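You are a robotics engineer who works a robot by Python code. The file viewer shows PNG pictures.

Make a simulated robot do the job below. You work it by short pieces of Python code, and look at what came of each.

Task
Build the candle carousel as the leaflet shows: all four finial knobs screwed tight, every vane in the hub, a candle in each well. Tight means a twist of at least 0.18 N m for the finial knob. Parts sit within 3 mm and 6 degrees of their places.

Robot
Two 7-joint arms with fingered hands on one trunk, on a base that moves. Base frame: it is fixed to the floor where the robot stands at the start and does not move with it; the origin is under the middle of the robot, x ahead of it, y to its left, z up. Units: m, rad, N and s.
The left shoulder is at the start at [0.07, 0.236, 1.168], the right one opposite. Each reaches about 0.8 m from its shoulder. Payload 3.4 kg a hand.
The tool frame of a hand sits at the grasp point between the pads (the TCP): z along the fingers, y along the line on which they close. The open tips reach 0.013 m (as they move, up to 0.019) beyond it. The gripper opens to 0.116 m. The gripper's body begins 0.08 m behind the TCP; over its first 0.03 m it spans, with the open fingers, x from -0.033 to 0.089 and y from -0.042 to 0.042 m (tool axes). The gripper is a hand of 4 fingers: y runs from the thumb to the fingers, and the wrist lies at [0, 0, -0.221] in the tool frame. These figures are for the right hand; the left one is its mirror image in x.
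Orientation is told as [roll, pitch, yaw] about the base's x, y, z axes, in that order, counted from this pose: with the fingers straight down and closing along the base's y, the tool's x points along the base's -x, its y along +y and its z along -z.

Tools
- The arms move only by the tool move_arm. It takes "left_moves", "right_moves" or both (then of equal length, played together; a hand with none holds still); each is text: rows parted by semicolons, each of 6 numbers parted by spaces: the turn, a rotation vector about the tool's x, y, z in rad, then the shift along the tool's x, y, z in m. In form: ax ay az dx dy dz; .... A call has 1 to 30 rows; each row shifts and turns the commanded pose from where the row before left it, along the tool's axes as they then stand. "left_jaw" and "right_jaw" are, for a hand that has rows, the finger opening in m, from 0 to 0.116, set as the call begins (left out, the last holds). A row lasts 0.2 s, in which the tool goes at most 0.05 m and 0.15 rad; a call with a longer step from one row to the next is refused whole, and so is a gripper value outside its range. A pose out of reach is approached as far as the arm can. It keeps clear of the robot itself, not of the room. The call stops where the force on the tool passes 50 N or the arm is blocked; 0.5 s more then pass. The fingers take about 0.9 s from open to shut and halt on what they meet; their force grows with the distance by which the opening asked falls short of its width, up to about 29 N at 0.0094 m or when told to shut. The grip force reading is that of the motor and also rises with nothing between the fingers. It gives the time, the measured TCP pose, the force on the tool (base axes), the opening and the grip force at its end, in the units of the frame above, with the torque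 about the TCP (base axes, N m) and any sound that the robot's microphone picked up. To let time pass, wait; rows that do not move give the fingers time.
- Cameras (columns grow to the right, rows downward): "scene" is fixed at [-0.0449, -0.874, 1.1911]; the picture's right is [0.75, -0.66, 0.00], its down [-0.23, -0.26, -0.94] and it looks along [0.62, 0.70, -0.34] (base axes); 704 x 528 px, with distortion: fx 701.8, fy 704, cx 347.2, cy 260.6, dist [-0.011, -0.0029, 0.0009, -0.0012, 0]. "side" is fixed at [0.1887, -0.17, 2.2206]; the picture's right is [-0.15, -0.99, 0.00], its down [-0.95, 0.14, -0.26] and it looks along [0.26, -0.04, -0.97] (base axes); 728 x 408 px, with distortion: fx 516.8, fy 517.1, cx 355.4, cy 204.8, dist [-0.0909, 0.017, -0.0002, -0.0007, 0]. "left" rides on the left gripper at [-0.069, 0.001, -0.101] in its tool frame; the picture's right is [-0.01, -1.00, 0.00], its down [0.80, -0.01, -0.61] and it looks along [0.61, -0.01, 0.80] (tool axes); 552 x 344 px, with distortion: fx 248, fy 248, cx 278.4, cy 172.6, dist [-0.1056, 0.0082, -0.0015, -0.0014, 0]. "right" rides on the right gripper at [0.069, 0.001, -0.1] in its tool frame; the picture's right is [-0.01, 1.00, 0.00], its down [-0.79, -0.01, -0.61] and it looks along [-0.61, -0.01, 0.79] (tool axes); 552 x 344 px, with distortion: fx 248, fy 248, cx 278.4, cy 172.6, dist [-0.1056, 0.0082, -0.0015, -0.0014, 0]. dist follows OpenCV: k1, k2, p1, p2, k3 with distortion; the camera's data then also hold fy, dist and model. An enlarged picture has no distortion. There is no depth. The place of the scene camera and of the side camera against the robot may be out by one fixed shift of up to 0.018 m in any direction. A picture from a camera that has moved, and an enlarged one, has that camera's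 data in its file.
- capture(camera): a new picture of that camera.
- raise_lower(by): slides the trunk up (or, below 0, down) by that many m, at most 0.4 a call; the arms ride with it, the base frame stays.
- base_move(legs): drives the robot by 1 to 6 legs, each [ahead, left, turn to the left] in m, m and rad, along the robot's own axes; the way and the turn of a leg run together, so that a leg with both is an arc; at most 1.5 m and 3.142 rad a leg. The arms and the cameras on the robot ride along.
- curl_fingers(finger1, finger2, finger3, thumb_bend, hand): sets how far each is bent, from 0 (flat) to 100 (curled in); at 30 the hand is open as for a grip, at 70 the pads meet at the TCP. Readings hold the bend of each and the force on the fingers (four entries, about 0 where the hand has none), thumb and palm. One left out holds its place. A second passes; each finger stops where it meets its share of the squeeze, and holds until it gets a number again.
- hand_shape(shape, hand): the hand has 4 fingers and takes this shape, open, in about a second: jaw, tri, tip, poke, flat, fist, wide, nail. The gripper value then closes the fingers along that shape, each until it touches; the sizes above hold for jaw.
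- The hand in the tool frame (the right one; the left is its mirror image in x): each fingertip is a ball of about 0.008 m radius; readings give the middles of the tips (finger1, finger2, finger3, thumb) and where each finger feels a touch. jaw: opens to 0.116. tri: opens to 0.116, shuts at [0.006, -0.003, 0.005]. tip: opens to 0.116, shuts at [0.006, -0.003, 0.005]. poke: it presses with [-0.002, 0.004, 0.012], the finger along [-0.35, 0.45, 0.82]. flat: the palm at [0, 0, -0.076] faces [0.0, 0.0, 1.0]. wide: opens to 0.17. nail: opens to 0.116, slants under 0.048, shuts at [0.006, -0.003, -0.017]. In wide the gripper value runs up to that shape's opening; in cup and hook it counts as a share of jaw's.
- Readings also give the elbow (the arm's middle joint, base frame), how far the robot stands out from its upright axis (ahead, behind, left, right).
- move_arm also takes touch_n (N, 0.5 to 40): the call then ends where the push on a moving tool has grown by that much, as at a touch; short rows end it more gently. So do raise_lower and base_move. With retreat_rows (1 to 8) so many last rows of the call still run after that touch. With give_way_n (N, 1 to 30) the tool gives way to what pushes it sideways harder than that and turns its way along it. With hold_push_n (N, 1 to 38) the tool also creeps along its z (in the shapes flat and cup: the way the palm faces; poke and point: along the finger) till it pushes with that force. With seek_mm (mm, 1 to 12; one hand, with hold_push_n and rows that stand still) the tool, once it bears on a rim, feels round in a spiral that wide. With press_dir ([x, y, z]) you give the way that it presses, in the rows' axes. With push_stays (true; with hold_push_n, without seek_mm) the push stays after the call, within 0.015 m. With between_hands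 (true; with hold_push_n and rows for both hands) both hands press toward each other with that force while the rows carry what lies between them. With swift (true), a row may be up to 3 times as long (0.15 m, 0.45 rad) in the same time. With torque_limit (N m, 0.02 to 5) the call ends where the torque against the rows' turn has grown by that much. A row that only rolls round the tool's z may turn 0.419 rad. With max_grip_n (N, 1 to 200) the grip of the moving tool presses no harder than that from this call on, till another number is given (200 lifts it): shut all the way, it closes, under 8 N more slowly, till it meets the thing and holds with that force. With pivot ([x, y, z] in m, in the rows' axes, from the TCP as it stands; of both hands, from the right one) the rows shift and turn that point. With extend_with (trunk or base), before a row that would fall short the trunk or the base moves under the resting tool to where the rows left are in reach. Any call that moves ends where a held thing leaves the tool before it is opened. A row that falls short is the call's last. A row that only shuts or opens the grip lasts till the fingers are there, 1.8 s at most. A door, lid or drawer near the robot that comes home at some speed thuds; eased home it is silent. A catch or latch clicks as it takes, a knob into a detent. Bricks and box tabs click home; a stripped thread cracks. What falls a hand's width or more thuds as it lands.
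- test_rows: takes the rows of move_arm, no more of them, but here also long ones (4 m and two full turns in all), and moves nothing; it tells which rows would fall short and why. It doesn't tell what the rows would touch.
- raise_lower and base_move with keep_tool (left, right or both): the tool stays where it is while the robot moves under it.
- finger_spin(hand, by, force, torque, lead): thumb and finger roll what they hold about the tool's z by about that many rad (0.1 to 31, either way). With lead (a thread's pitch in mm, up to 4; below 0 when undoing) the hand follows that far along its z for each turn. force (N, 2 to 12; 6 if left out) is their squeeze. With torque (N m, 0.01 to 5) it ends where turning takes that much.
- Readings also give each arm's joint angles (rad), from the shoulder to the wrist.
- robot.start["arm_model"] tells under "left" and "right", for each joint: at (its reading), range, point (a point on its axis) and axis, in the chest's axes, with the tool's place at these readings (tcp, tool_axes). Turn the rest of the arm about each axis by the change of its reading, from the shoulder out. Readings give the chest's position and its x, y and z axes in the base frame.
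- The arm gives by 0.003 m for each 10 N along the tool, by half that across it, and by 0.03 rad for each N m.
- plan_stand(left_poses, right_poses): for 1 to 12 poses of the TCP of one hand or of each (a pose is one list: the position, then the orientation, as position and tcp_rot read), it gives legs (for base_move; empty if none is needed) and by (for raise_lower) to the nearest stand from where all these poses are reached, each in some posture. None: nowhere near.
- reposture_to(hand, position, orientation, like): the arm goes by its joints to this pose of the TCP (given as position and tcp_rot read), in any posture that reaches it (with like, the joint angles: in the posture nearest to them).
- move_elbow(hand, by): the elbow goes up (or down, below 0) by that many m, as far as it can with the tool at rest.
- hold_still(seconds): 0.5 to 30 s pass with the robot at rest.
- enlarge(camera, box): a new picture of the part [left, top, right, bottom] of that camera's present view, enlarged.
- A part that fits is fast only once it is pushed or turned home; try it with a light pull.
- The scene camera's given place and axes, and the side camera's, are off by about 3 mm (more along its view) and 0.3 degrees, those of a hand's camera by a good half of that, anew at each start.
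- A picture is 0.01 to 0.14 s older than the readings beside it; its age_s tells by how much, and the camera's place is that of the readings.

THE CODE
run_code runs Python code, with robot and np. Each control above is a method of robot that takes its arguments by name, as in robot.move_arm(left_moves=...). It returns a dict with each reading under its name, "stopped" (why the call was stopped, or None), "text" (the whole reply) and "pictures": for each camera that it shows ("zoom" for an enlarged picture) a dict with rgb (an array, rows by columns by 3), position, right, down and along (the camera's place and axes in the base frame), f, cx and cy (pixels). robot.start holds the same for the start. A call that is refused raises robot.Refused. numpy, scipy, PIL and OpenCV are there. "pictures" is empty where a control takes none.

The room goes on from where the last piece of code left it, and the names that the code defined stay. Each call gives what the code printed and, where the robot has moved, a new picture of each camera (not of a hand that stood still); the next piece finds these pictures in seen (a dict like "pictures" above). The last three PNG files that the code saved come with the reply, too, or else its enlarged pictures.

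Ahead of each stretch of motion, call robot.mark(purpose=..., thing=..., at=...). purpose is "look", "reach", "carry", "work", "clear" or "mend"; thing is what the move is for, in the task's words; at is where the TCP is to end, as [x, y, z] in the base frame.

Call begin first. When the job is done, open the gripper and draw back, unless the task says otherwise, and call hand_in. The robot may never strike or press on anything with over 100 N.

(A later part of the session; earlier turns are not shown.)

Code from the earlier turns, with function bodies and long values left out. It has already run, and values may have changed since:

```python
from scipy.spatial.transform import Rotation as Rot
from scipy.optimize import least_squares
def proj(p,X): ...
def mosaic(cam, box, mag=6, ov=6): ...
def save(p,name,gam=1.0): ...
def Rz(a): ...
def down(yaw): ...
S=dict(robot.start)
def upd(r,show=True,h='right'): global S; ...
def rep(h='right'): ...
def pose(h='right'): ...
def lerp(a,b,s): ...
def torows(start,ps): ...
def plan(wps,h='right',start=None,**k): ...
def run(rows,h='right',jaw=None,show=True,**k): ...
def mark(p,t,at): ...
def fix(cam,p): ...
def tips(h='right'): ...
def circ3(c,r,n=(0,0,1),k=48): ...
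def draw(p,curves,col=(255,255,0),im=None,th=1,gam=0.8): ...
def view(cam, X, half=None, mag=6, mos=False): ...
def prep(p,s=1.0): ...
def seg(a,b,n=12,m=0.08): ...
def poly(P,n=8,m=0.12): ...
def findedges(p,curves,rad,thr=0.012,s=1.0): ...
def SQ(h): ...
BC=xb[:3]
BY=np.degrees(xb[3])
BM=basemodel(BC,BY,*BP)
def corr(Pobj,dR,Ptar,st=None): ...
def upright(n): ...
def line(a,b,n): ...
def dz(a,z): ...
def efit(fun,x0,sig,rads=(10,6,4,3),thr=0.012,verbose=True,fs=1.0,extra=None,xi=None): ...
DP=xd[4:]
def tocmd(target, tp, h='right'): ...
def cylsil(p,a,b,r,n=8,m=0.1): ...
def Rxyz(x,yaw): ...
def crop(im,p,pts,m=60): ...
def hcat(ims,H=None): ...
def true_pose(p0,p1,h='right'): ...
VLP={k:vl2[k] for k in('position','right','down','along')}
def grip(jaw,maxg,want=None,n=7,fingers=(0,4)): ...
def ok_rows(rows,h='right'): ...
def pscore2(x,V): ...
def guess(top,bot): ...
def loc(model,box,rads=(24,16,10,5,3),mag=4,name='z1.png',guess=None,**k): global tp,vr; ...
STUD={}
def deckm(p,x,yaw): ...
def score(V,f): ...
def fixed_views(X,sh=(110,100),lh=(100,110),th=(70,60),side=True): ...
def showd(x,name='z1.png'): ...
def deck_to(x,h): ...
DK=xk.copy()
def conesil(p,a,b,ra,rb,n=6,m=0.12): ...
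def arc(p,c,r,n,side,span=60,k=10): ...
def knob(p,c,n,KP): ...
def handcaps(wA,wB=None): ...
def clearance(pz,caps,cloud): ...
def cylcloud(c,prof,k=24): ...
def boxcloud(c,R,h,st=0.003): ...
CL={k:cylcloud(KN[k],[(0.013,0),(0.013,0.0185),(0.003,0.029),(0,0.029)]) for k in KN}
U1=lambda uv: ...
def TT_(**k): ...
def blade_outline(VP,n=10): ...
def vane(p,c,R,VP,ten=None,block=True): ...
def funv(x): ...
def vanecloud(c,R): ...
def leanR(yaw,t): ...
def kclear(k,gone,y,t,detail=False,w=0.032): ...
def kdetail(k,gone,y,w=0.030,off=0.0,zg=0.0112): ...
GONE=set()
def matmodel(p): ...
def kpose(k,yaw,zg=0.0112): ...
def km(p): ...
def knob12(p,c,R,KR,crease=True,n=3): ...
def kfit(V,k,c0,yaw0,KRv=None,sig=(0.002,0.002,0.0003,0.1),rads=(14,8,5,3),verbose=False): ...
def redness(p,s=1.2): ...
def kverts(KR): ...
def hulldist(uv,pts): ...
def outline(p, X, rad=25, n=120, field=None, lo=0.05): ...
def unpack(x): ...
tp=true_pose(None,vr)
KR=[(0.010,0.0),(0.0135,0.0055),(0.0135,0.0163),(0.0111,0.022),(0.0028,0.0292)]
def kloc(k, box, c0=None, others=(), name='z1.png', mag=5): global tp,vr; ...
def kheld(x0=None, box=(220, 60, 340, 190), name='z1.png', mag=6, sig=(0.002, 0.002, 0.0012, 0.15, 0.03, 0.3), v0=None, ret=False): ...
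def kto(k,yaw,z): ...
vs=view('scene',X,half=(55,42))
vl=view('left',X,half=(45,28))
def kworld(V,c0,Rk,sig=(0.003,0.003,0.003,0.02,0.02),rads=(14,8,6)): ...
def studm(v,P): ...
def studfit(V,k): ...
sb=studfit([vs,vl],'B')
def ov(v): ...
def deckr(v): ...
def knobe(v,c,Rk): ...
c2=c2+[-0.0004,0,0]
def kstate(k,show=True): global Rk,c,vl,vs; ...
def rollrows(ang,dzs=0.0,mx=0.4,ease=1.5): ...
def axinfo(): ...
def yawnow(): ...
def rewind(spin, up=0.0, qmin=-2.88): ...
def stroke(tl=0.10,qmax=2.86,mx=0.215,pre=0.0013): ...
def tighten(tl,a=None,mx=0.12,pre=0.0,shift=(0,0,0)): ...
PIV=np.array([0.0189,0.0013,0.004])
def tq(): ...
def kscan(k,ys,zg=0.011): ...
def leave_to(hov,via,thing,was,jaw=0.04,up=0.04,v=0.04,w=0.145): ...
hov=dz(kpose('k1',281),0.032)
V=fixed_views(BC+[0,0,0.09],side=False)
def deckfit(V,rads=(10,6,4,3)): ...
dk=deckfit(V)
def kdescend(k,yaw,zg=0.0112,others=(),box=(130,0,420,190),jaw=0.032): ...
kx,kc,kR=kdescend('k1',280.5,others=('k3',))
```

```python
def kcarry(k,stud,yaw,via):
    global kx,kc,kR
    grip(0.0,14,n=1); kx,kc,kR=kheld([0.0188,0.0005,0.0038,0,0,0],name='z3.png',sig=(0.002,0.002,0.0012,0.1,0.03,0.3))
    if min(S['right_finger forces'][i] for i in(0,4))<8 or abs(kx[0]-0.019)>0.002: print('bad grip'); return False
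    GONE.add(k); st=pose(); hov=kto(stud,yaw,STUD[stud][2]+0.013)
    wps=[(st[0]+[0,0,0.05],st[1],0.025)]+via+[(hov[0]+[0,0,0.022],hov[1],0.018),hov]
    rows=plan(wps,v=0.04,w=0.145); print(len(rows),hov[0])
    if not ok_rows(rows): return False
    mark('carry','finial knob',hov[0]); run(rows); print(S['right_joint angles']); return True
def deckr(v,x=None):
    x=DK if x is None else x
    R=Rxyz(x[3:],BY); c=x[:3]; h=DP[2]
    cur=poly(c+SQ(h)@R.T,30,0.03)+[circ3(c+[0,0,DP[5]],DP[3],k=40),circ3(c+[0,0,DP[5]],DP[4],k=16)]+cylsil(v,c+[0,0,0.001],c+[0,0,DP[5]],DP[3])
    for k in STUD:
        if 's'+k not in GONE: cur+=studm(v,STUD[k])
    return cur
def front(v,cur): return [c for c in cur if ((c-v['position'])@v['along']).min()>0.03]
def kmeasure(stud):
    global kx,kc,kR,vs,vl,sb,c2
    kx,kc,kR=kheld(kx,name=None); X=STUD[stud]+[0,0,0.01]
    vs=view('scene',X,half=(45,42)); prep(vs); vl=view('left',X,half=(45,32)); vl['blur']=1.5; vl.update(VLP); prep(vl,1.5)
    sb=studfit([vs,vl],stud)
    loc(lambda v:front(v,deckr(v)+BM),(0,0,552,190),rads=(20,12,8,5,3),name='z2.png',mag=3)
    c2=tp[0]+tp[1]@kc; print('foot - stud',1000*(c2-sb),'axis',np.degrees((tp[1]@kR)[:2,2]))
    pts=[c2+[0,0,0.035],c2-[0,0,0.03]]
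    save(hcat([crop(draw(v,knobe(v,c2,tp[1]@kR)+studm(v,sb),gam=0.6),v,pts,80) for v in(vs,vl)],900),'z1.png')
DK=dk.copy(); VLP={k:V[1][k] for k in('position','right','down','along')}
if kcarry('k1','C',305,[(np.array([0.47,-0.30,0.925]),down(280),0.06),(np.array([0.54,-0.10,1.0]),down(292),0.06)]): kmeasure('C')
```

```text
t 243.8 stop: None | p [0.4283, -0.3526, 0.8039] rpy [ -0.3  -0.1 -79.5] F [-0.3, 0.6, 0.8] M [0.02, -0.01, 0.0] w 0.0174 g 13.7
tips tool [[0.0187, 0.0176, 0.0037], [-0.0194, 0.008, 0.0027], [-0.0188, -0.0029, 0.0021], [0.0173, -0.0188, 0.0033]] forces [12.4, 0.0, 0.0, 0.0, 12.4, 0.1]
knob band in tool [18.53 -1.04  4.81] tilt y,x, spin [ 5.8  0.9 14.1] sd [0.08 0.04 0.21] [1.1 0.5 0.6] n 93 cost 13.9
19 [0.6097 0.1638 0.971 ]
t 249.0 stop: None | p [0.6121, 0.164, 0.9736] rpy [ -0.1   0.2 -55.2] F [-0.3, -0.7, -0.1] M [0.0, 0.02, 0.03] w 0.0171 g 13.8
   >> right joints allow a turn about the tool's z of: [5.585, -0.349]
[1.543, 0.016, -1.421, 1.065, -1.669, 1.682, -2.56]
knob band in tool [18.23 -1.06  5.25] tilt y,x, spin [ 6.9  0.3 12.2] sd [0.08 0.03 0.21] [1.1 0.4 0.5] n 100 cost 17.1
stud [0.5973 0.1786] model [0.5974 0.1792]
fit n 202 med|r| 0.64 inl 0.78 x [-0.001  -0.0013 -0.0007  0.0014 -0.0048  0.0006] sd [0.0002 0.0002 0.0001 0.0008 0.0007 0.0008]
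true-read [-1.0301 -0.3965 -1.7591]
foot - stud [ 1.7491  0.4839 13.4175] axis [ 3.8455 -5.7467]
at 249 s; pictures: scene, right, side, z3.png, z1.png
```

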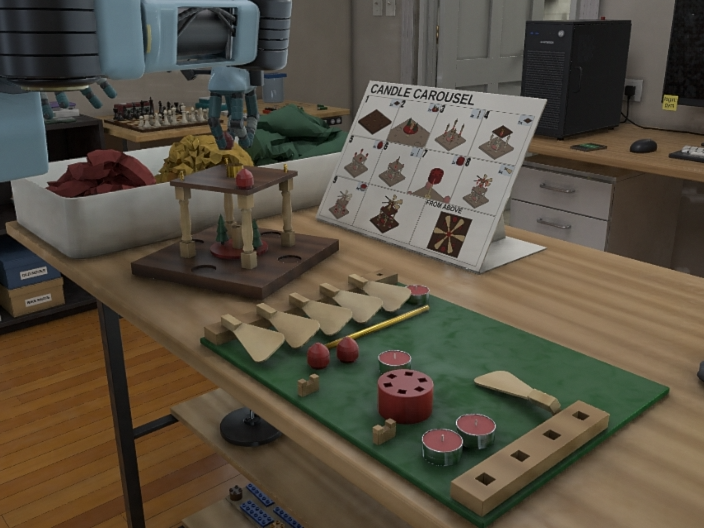

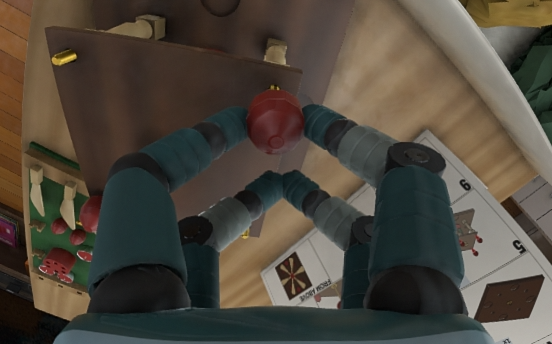

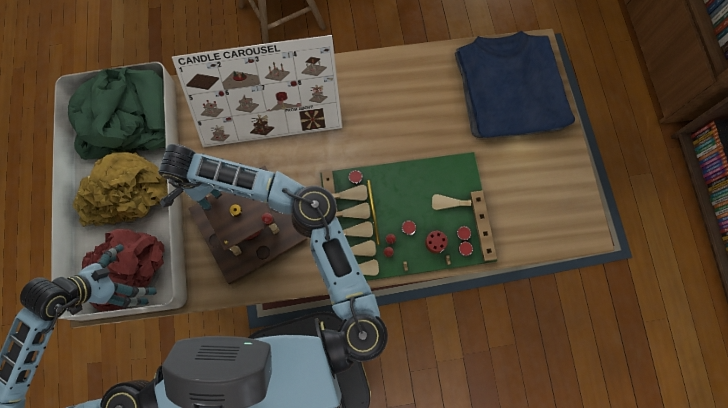

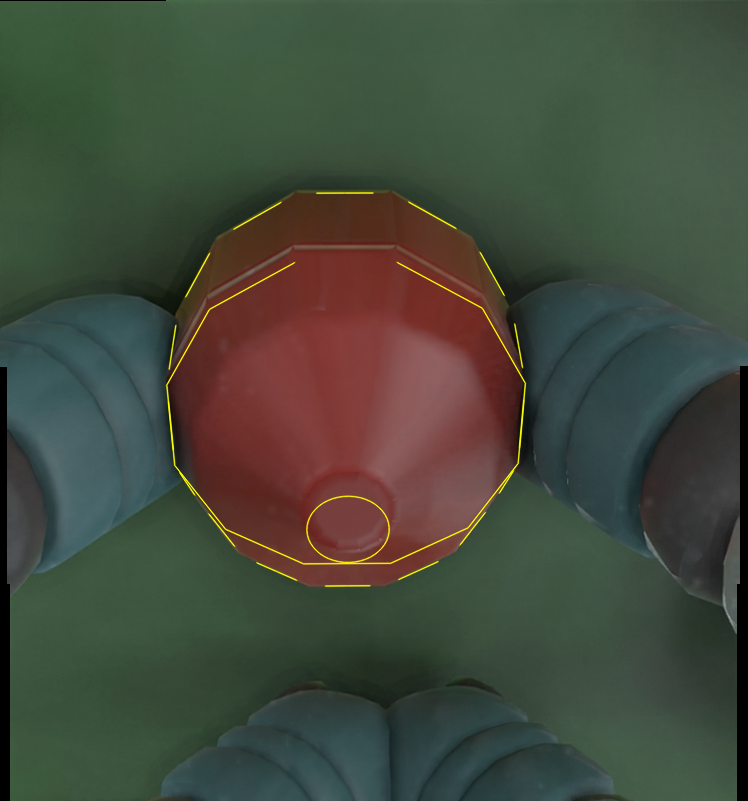

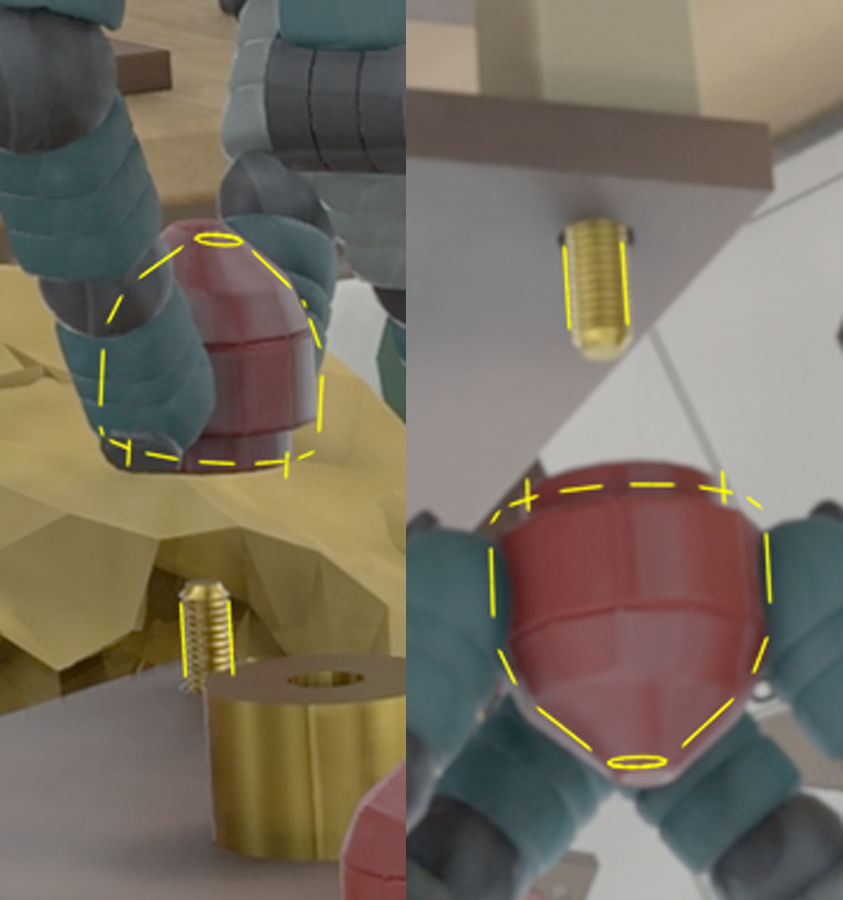

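```python
def kheld(x0=None,box=(220,60,340,190),name='z1.png',mag=6,sig=(0.002,0.002,0.0015,0.03,0.02,0.3),v0=None,cut=0.86):
    v0=v0 or fix('right',mosaic('right',list(box),mag=mag)); fr=redness(v0); p,R=true_pose(None,v0); Vt=kverts(KR); F=np.diag([1,-1,-1.])
    def P(x):
        Rk=R@Rot.from_rotvec([x[4],x[3],0]).as_matrix()@F@Rz(x[5]); return p+R@x[:3]-Rk[:,2]*0.011,Rk
    x0=np.array([0.019,0,0.004,0,0,0]) if x0 is None else np.r_[x0[:3],0,0,0]; x=x0.copy(); prep(v0,1.2)
    def inner(x):
        c,Rk=P(x); ring=c+kverts([KR[2]])@Rk.T; ring=np.vstack([ring,ring[:1]])
        return [seg(ring[j],ring[j+1],5,0.2) for j in JJ]+[circ3(c+Rk[:,2]*0.0289,0.0031,Rk[:,2],k=16)]
    for it,rad in enumerate((40,20,10,8,6)):
        sg=np.array(sig) if it>=3 else np.r_[sig[:2],0.0007,0.004,0.004,sig[5]]
        c,Rk=P(x); uv=proj(v0,c+Vt@Rk.T); O=outline(v0,c+Vt@Rk.T,rad,field=fr); m=(uv[:,0].max()+uv[:,0].min())/2; O=O[np.abs(O[:,0]-m)<cut*(uv[:,0].max()-m)]
        e=None
        if it>=3:
            ring=c+kverts([KR[2]])@Rk.T; JJ=[j for j in range(12) if ((ring[j]+ring[(j+1)%12])/2-c)@R[:,0]>0.008]
            e=findedges(v0,inner(x),7,0.004,s=1.2)
        def res(x):
            c,Rk=P(x); r=hulldist(proj(v0,c+Vt@Rk.T),O); kk=max(1.0,rad/8); r=np.sign(r)*kk*np.sqrt(np.log1p((r/kk)**2))/1.5
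            if e is not None:
                q=(((proj(v0,np.vstack(inner(x)))-e[0])*e[1]).sum(1))[e[2]]; r=np.r_[r,np.sign(q)*2.5*np.sqrt(np.log1p((q/2.5)**2))/2.5]
            return np.r_[r,(x-x0)/sg]
        if it in(1,2):
            b=[]
            for y in np.radians(np.arange(-15,15,5)):
                x0[5]=y; s=least_squares(res,np.r_[x[:5],y],x_scale=sg,max_nfev=12); b.append((s.cost,tuple(s.x)))
            x=np.array(min(b)[1]); x0[5]=x[5]
        s=least_squares(res,x,x_scale=sg); x=s.x
    c,Rk=P(x)
    print('knob band in tool',np.round(1000*x[:3],2),'tilt y,x, spin',np.round(np.degrees(x[3:]),1),'n',len(O),'cost',round(s.cost,1))
    if name: save(draw(v0,knob12(v0,c,Rk,KR)+inner(x)),name)
    return x,R.T@(c-p),R.T@Rk
kx,kc,kR=kheld([0.0185,-0.001,0.0035],name='z3.png')
c2=tp[0]+tp[1]@kc; print('foot - stud',1000*(c2-sb),'axis',np.degrees((tp[1]@kR)[:2,2]))
pts=[c2+[0,0,0.035],c2-[0,0,0.03]]
save(hcat([crop(draw(v,knobe(v,c2,tp[1]@kR)+studm(v,sb),gam=0.6),v,pts,80) for v in(vs,vl)],900),'z1.png')
```

```text
knob band in tool [18.99 -0.97  3.45] tilt y,x, spin [  0.1   0.7 -17.1] n 68 cost 14.8
foot - stud [ 2.0709  0.0391 15.1392] axis [0.2947 0.031 ]
at 249 s; pictures: z3.png, z1.png
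```

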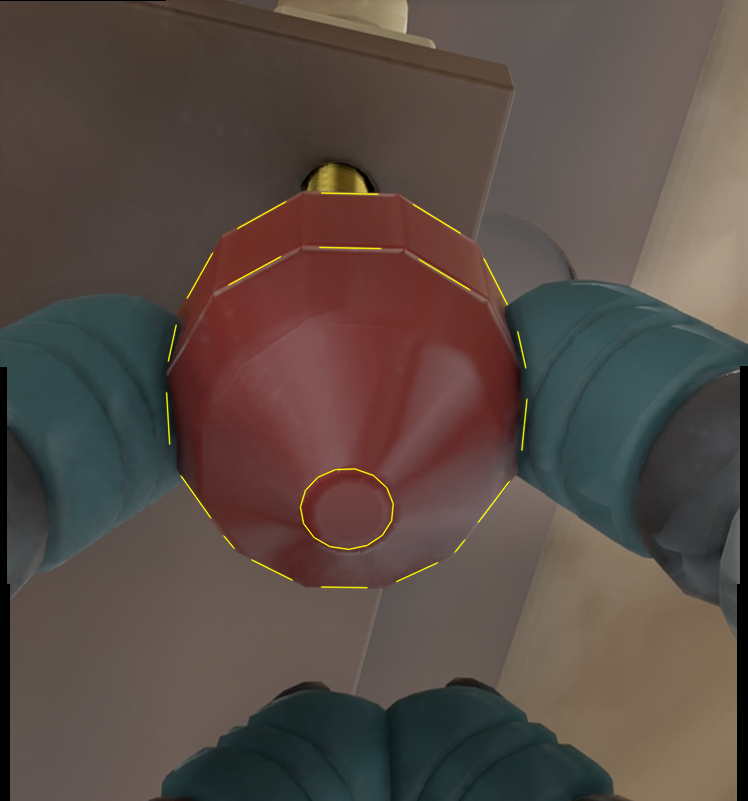

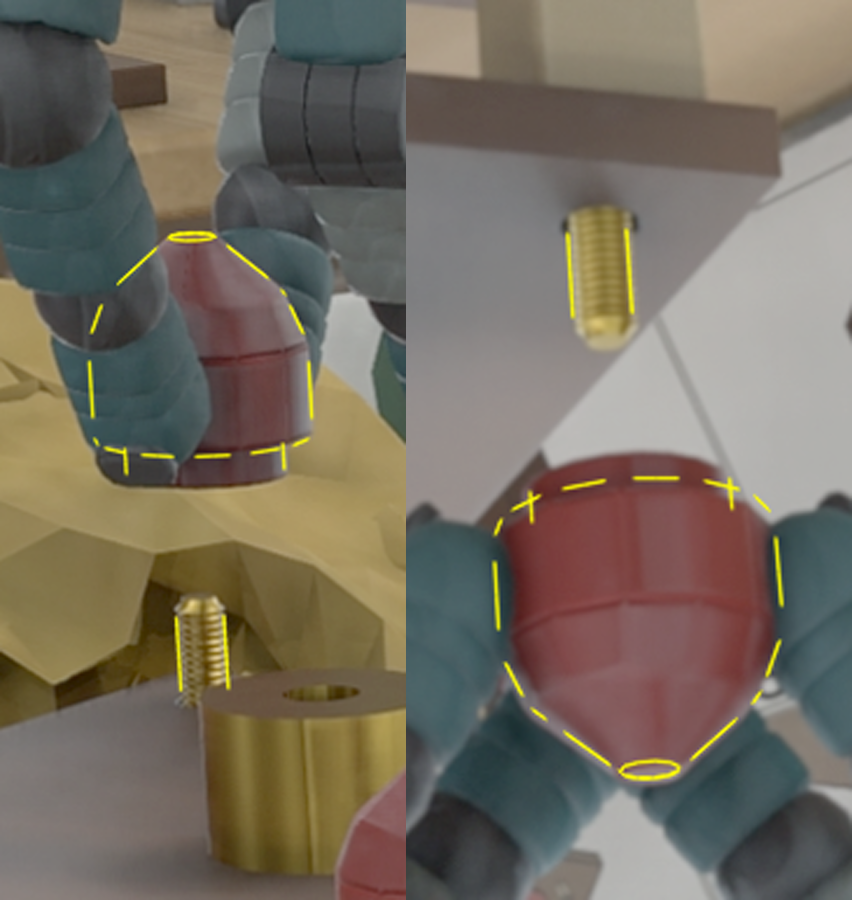

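```python
def klower(stud):
    global PIV,TURN
    st=pose(); dR=upright(-tp[1][:,2]); h0=c2[2]-DK[2]
    a=corr(c2,dR,sb+[0,0,0.003]); b=dz(a,-0.016)
    rows=torows(st,[lerp(st,a,s) for s in (0.4,0.8,1)]+line(a,b,11))
    mark('carry','finial knob',dz(a,-0.0125)[0]); run(rows,touch_n=3)
    h=h0-(st[0][2]-pose()[0][2]); print('foot above deck',round(1000*h,1)); TURN=0
    return 0.0012<h<0.0052
def kturn(**k):
    global TURN,kx,kc,kR
    y0=yawnow(); q0=S['right_joint angles'][6]; r=stroke(**k); d=np.degrees(S['right_joint angles'][6]-q0); d+=((y0-yawnow()-d+180)%360-180); TURN+=d
    kx,kc,kR=kheld(kx,name='z2.png'); print('   total turn',round(TURN)); return r
if klower('C'):
    kx,kc,kR=kheld(kx,name=None); PIV=np.r_[kx[:2],0.004]; mark('work','finial knob',pose()[0]+pose()[1]@PIV)
    kturn(pre=0.001)
kstate('C')
```

```text
t 252.5 stop: stopped in row 14 (right hand): the force on the tool changed by as much as was asked; the commanded pose now lies on the row's line, as far along as the tool got | p [0.609, 0.164, 0.9477] rpy [ -0.6  -0.1 -55.1] F [0.4, 0.4, 0.1] M [0.09, -0.02, -0.02] w 0.0172 g 14.0
   >> right joints allow a turn about the tool's z of: [5.585, -0.349] / stopped in row 14 (right hand): the force on the tool changed by as much as was asked; the commanded pose now lies on the row's line, as far along as the tool got
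foot above deck 2.1
knob band in tool [18.96 -1.28  3.2 ] tilt y,x, spin [ 0.   0.3 11.8] n 63 cost 16.0
t 258.5 stop: None | p [0.6157, 0.1778, 0.9462] rpy [-0.4  0.5 -5.4] F [0.2, -0.5, 1.0] M [0.0, 0.05, 0.03] w 0.0171 g 14.1
   >> right joints allow a turn about the tool's z of: [0.175, -5.76]
   axis at [0.5967 0.1783 0.9424] Mz about axis 0.021 q7 2.786
   turned 306.2
knob band in tool [19.74 -1.49  2.79] tilt y,x, spin [ 0.5 -0.3 11.6] n 58 cost 7.1
   total turn 310
at 258 s; pictures: scene, right, side, z2.png, z1.png
```

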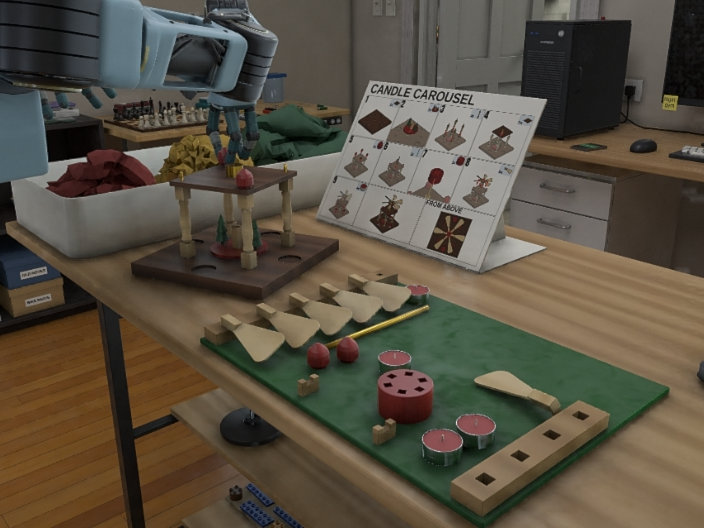

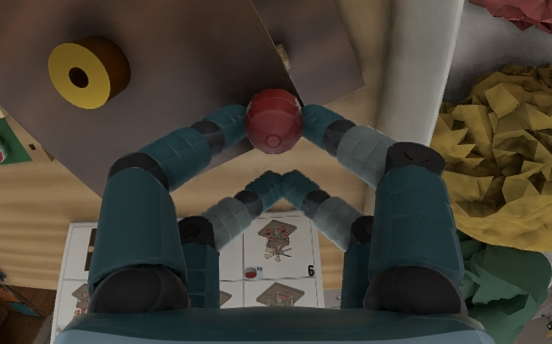

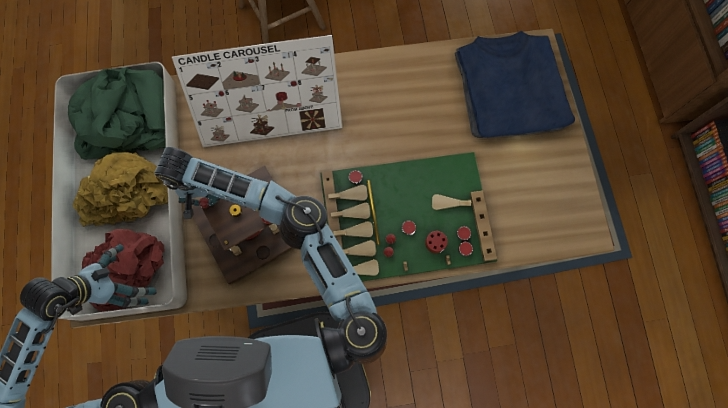

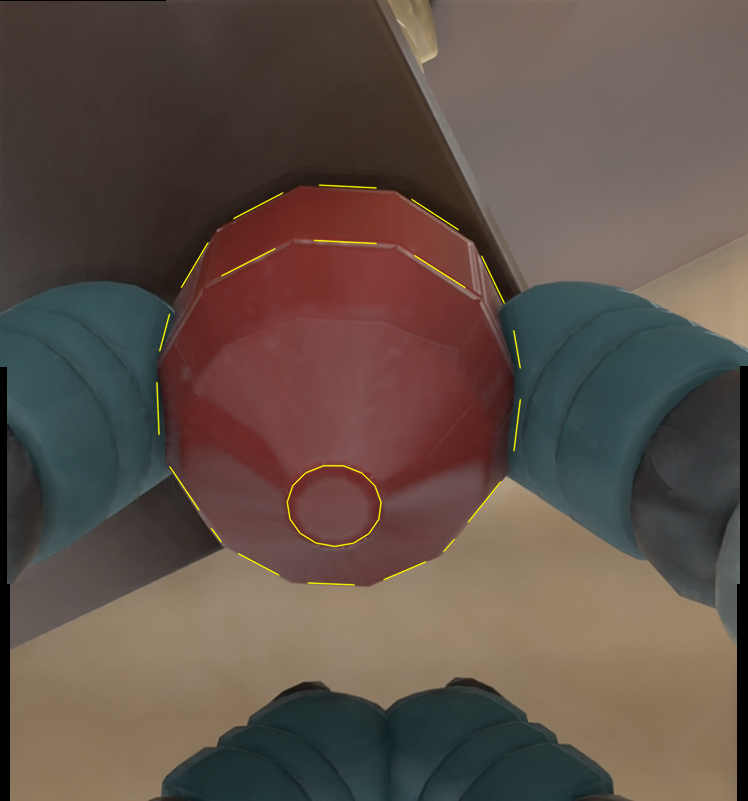

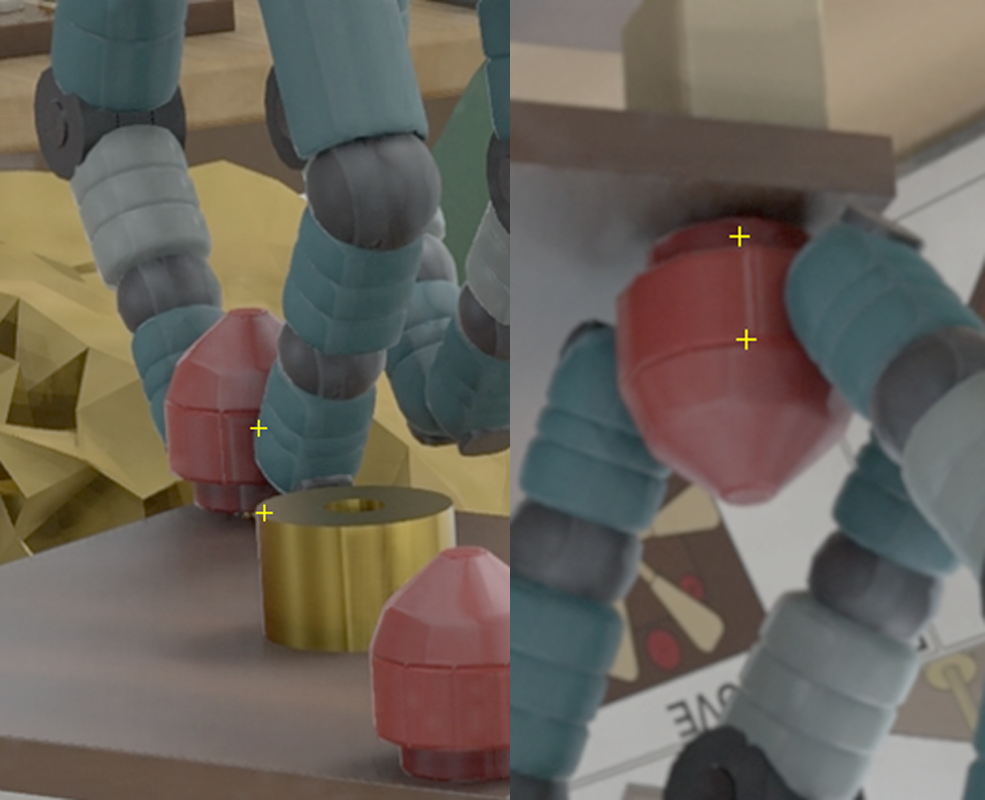

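```python
TC=np.array([0.0188,0.0003,0.004])
def rewind(spin,up=0.0,qmin=-2.88,amax=400):
    global PIV
    room=min(amax,np.degrees(S['right_joint angles'][6]-qmin)); a=(spin-15)%30; a+=30*np.floor((room-a)/30)
    rows=[np.zeros(6)]+rollrows(-np.radians(a),0,mx=0.38)
    for r in rows[1:4]: r[5]=-up/3
    rows[1][3:5]+=0.8*(kx[:2]-TC[:2]); PIV=TC.copy()
    run(rows,jaw=0.034,pivot=PIV.tolist(),swift=True,show=False); rep(); print('   wound back',round(a,1),'q7',S['right_joint angles'][6])
def regrip(g=15,want=None,**k):
    global kx,kc,kR,PIV
    rewind(np.degrees(kx[5]),up=np.clip(0.0049-kx[2],0,0.0025),**k)
    kx,kc,kR=kheld([0.0188,0.0003,0.0048],name='z3.png',cut=1.1,sig=(0.002,0.002,0.002,0.01,0.01,0.3))
    if abs(kx[0]-TC[0])>0.0016 or abs(kx[1])>0.0028 or not 0.003<kx[2]<0.0068 or S['stopped']: print('off centre'); return False
    PIV=np.r_[kx[:2],0.004]; return grip(0.0,g,want=want,n=1)
for i in range(2):
    if not regrip(qmin=-2.92): break
    if kturn()['stopped']: break
kstate('C')
```

```text
t 263.4 stop: None | p [0.6111, 0.1673, 0.9494] rpy [ -0.3   0.1 -38.8] F [-0.3, -0.1, -0.2] M [0.0, -0.02, -0.01] w 0.0338 g 0.1
   >> right joints allow a turn about the tool's z of: [5.934, 0.0]
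   wound back 326.6 q7 -2.852
knob band in tool [18.74  0.23  5.53] tilt y,x, spin [ -0.3   0.1 -15. ] n 80 cost 16.0
t 265.1 stop: None | p [0.6113, 0.1673, 0.9489] rpy [ -0.3   0.  -38.9] F [-0.2, 0.3, -0.5] M [0.02, -0.08, 0.0] w 0.0156 g 15.2
tips tool [[0.019, 0.0178, 0.0044], [-0.019, 0.0056, 0.0034], [-0.0193, -0.0048, 0.0033], [0.0191, -0.0177, 0.0041]] forces [12.1, 0.1, 0.0, 0.0, 12.2, 0.0]
t 271.5 stop: None | p [0.6149, 0.1771, 0.9464] rpy [-0.2  0.2 -5.8] F [1.2, 0.7, -0.3] M [-0.03, -0.01, 0.02] w 0.0147 g 15.6
   >> right joints allow a turn about the tool's z of: [0.175, -5.76]
   axis at [0.5963 0.1792 0.9425] Mz about axis 0.036 q7 2.803
   turned 323.8
knob band in tool [19.15  0.15  3.95] tilt y,x, spin [  0.2   0.3 -10.8] n 58 cost 8.5
   total turn 637
t 276.2 stop: None | p [0.6041, 0.1624, 0.9483] rpy [ -0.4   0.  -62.1] F [0.3, -1.2, -0.3] M [-0.01, -0.02, 0.05] w 0.0346 g 0.1
   >> right joints allow a turn about the tool's z of: [5.411, -0.524]
   wound back 304.2 q7 -2.417
knob band in tool [18.74  1.17  5.49] tilt y,x, spin [ -0.3  -0.  -14.7] n 84 cost 17.3
t 277.9 stop: None | p [0.6043, 0.1627, 0.9478] rpy [ -0.5   0.  -62.1] F [0.4, -0.5, -1.5] M [-0.02, 0.0, 0.01] w 0.0183 g 15.0
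tips tool [[0.0189, 0.0182, 0.0041], [-0.0189, 0.005, 0.0017], [-0.0185, -0.0064, 0.0014], [0.0193, -0.0183, 0.004]] forces [11.1, 0.0, 0.0, 0.1, 11.4, 0.1]
t 283.9 stop: None | p [0.6157, 0.1771, 0.9461] rpy [-0.3  0.5 -4.1] F [-0.2, -0.4, 0.2] M [0.04, -0.05, 0.04] w 0.0182 g 14.8
   >> right joints allow a turn about the tool's z of: [0.175, -5.76]
   axis at [0.5971 0.1796 0.9422] Mz about axis 0.032 q7 2.766
   turned 297.0
knob band in tool [18.99  0.4   4.19] tilt y,x, spin [  0.5  -0.2 -14.5] n 58 cost 7.9
   total turn 939
at 284 s; pictures: scene, side, z3.png, z2.png, z1.png
```

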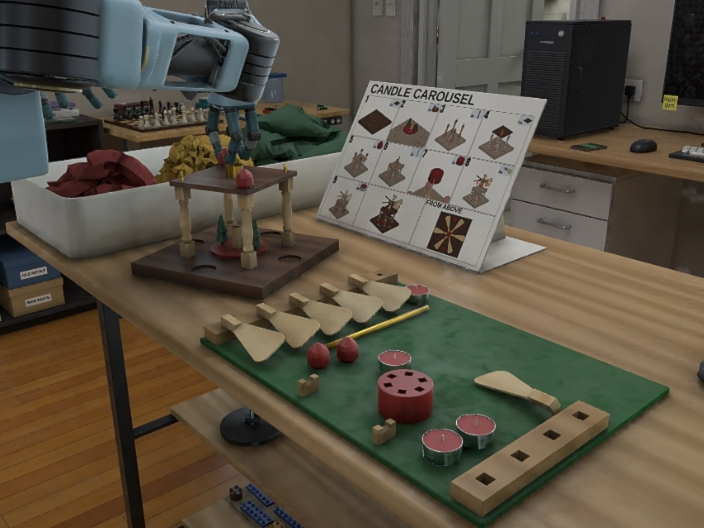

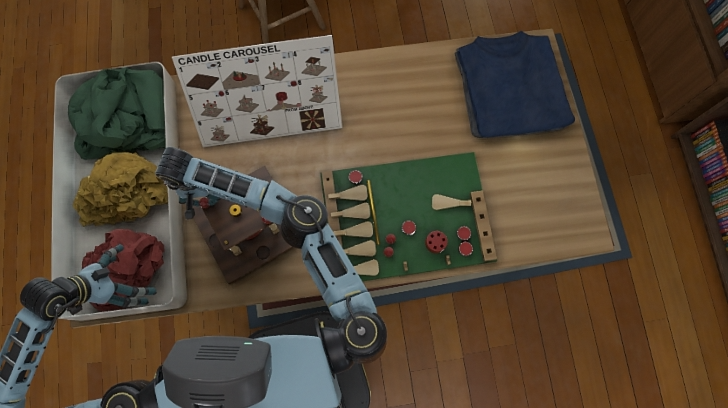

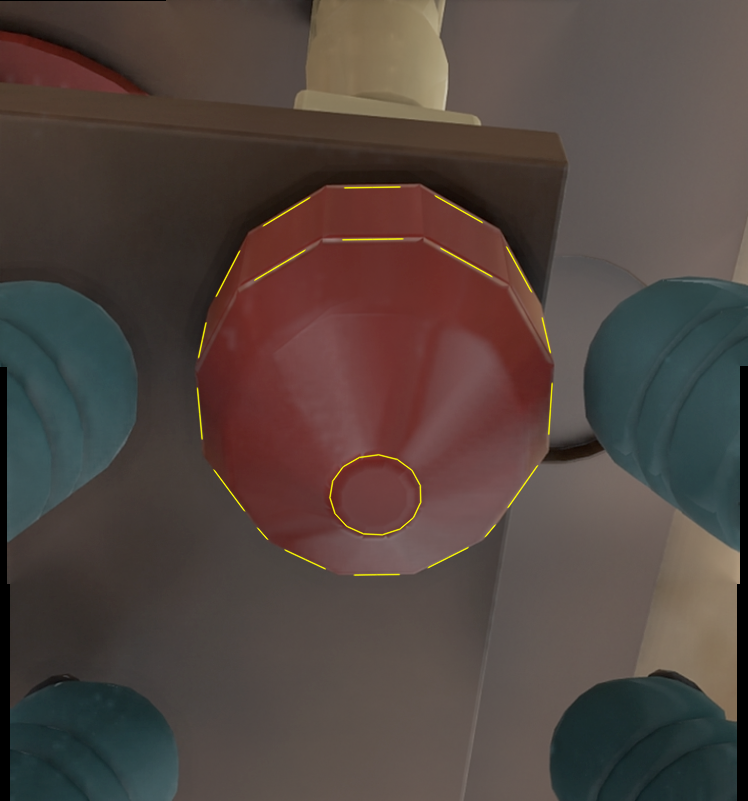

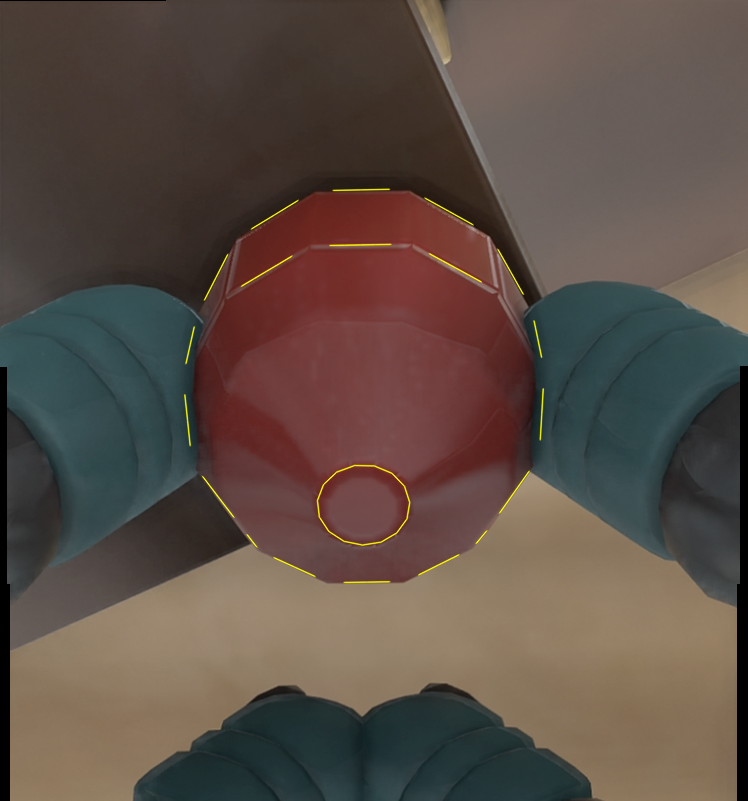

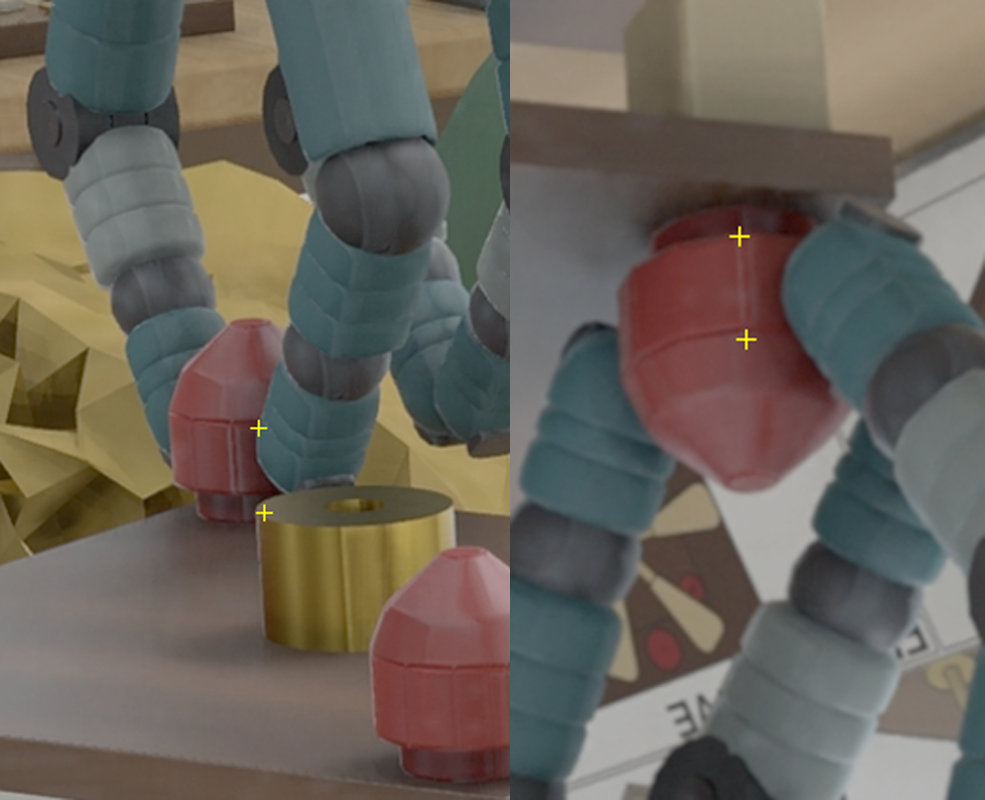

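```python
def kfinal(target=0.215):
    global TURN,kx,kc,kR
    fast=np.radians(max(0,1085-TURN)); n=min(22,int(fast/0.148))
    seq=[0.07]+[0.148]*n+[0.12,0.1]; seq+=[0.07]*(30-len(seq))
    for rep_ in range(3):
        room=2.8-S['right_joint angles'][6]; seq=[a for a,c in zip(seq,np.cumsum(seq)) if c<room]
        if not seq: print('no room left'); break
        rows=[np.array([0,0,a,0,0,a/6283.]) for a in seq]
        if rep_==0:
            for r in rows[:2]: r[5]+=0.0007
        y0=yawnow(); t0=max(0,tq()) if rep_ else 0
        r=run(rows,pivot=PIV.tolist(),torque_limit=max(0.04,target-t0)); TURN+=(y0-yawnow())%360; T=[tq()]
        if r['stopped']:
            for i in range(2): upd(robot.hold_still(seconds=0.5),False); T.append(tq())
        print('   torque',np.round(T,3),'total turn',round(TURN))
        if r['stopped']: break
        seq=[0.06]*25
    tips(); kx,kc,kR=kheld(kx,name='z2.png'); return T
if regrip(30,22,qmin=-2.7): T=kfinal()
kstate('C')
```

```text
t 288.6 stop: None | p [0.6042, 0.1613, 0.948] rpy [ -0.3  -0.3 -63.2] F [0.0, -0.7, 0.6] M [-0.03, 0.03, -0.02] w 0.0326 g 0.1
   >> right joints allow a turn about the tool's z of: [5.411, -0.524]
   wound back 300.5 q7 -2.393
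knob band in tool [19.64  1.44  5.29] tilt y,x, spin [ -0.    0.  -15.3] n 85 cost 16.7
t 292.2 stop: None | p [0.605, 0.16, 0.9471] rpy [ -0.3  -0.2 -63.4] F [1.3, -1.5, -0.2] M [-0.01, 0.0, -0.02] w 0.0002 g 29.1
tips tool [[0.019, 0.0043, 0.0032], [-0.0191, 0.0037, 0.0033], [-0.0199, -0.0023, 0.0044], [0.0185, -0.0006, 0.0022]] forces [0.1, 0.1, 0.0, 0.0, 0.0, 0.0]
at 292 s; pictures: scene, right, side, z3.png, z1.png
```

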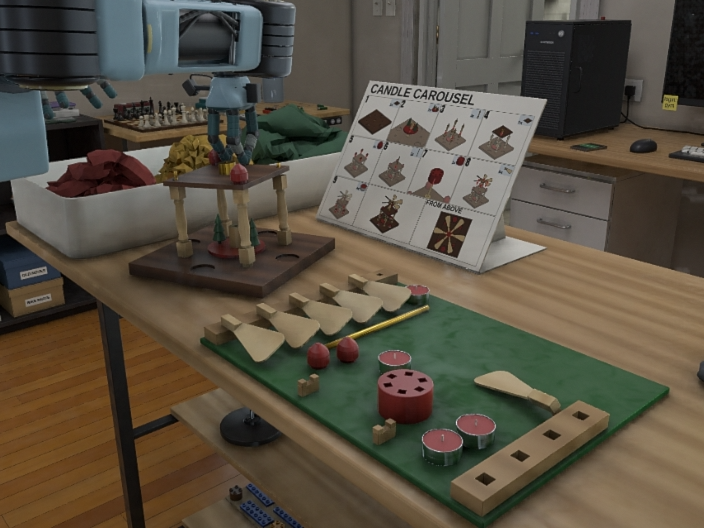

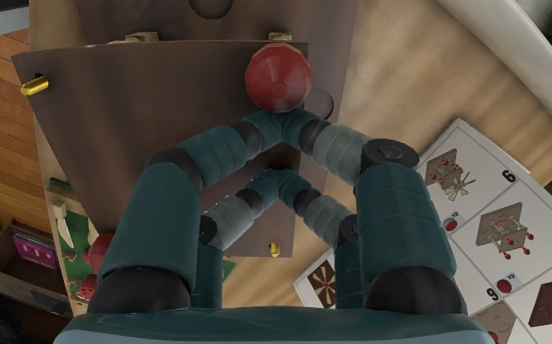

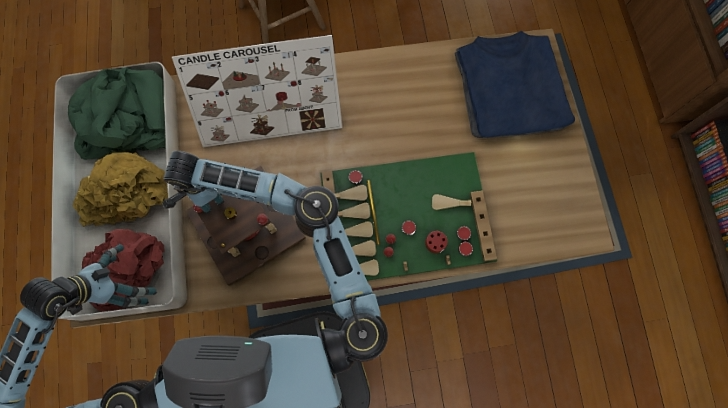

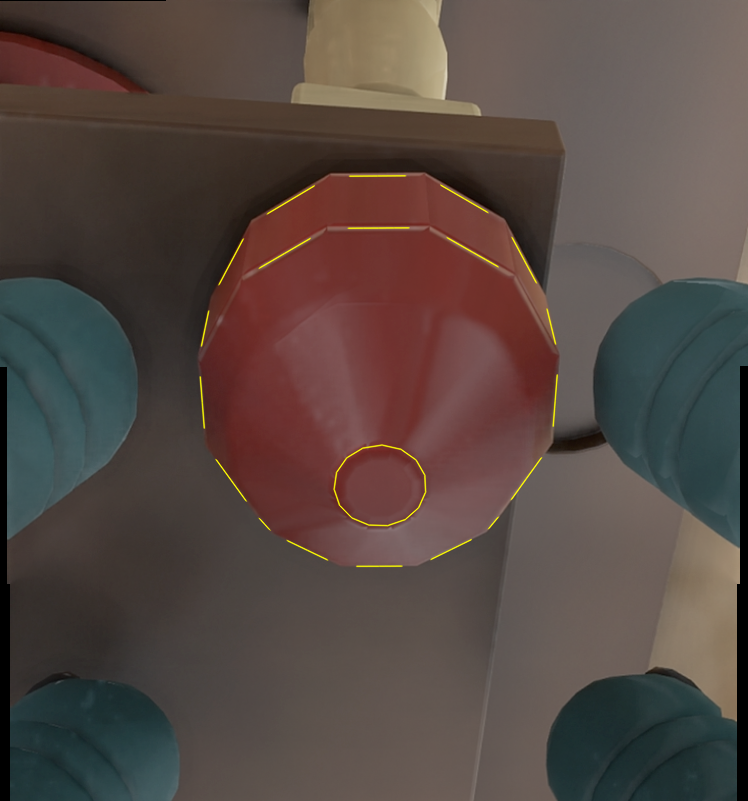

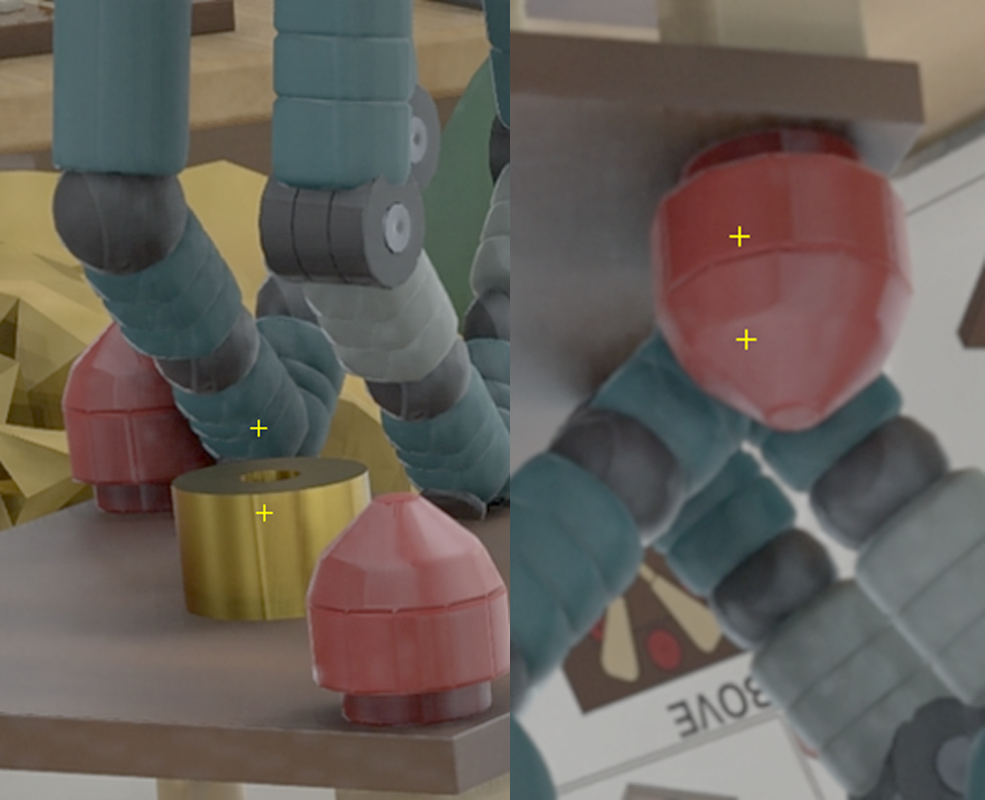

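```python
vs=view('scene',BC+[0,0,0.07],half=(115,85)); prep(vs)
vl=view('left',BC+[0,0,0.07],half=(100,110)); vl['blur']=1.5; vl.update(VLP); prep(vl,1.5)
vt=view('side',BC+[0,0,0.07],half=(70,60)); prep(vt)
save(draw(vs,BM+deckm(vs,DK,BY),gam=0.65),'z1.png'); save(draw(vl,BM+deckm(vl,DK,BY),gam=0.7),'z2.png'); save(draw(vt,BM+deckm(vt,DK,BY),gam=0.6),'z3.png'); print(S['text'])
```

```text
clock: 292.2
left_position: [0.4197, 0.3367, 1.0399]
left_tcp_rot: [-0.001, 0.527, 2.147]
left_wrist_force: [0.4, 0.3, 0.6]
left_mean force: [0.09, -0.11, -0.16]
left_moment: [0.01, 0.0, -0.03]
left_grip_width: 0.1161
left_grasp_force: 0.1
left_shape: jaw
left_bend: [30.0, 30.0, 30.0, 30.0]
left_finger forces: [0.0, 0.0, 0.0, 0.0, 0.1, 0.0]
left_fingertips: [[-0.0193, 0.0657, 0.005], [0.0186, 0.0657, 0.0056], [0.0194, -0.0659, 0.0051], [-0.0196, -0.0668, 0.0054]]
left_joint angles: [1.574, 1.684, -1.319, 2.382, -1.164, 1.265, 1.126]
left_elbow: [0.0855, 0.5635, 1.1735]
right_position: [0.605, 0.16, 0.9471]
right_tcp_rot: [-0.005, -0.004, -1.107]
right_wrist_force: [1.3, -1.5, -0.2]
right_mean force: [1.95, -1.94, 0.78]
right_moment: [-0.01, 0.0, -0.02]
right_grip_width: 0.0002
right_grasp_force: 29.1
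right_shape: tip
right_bend: [72.0, 72.0, 72.0, 74.0]
right_finger forces: [0.1, 0.1, 0.0, 0.0, 0.0, 0.0]
right_fingertips: [[0.019, 0.0043, 0.0032], [-0.0191, 0.0037, 0.0033], [-0.0199, -0.0023, 0.0044], [0.0185, -0.0006, 0.0022]]
right_joint angles: [1.511, 0.037, -1.471, 1.11, -1.669, 1.635, -2.389]
right_elbow: [0.4698, -0.114, 1.1526]
trunk travel left (down, up): [-0.674, 0.266]
robot x, y, heading: [0.1032, 0.0474, 0.148]
stands out: [0.57, 0.263, 0.578, 0.292]
chest position: [0.1016, 0.0516, 1.1678]
chest axes: [[0.989, 0.1479, -0.0027], [-0.1479, 0.989, -0.001], [0.0025, 0.0014, 1.0]]
at 292 s; pictures: z1.png, z2.png, z3.png
```

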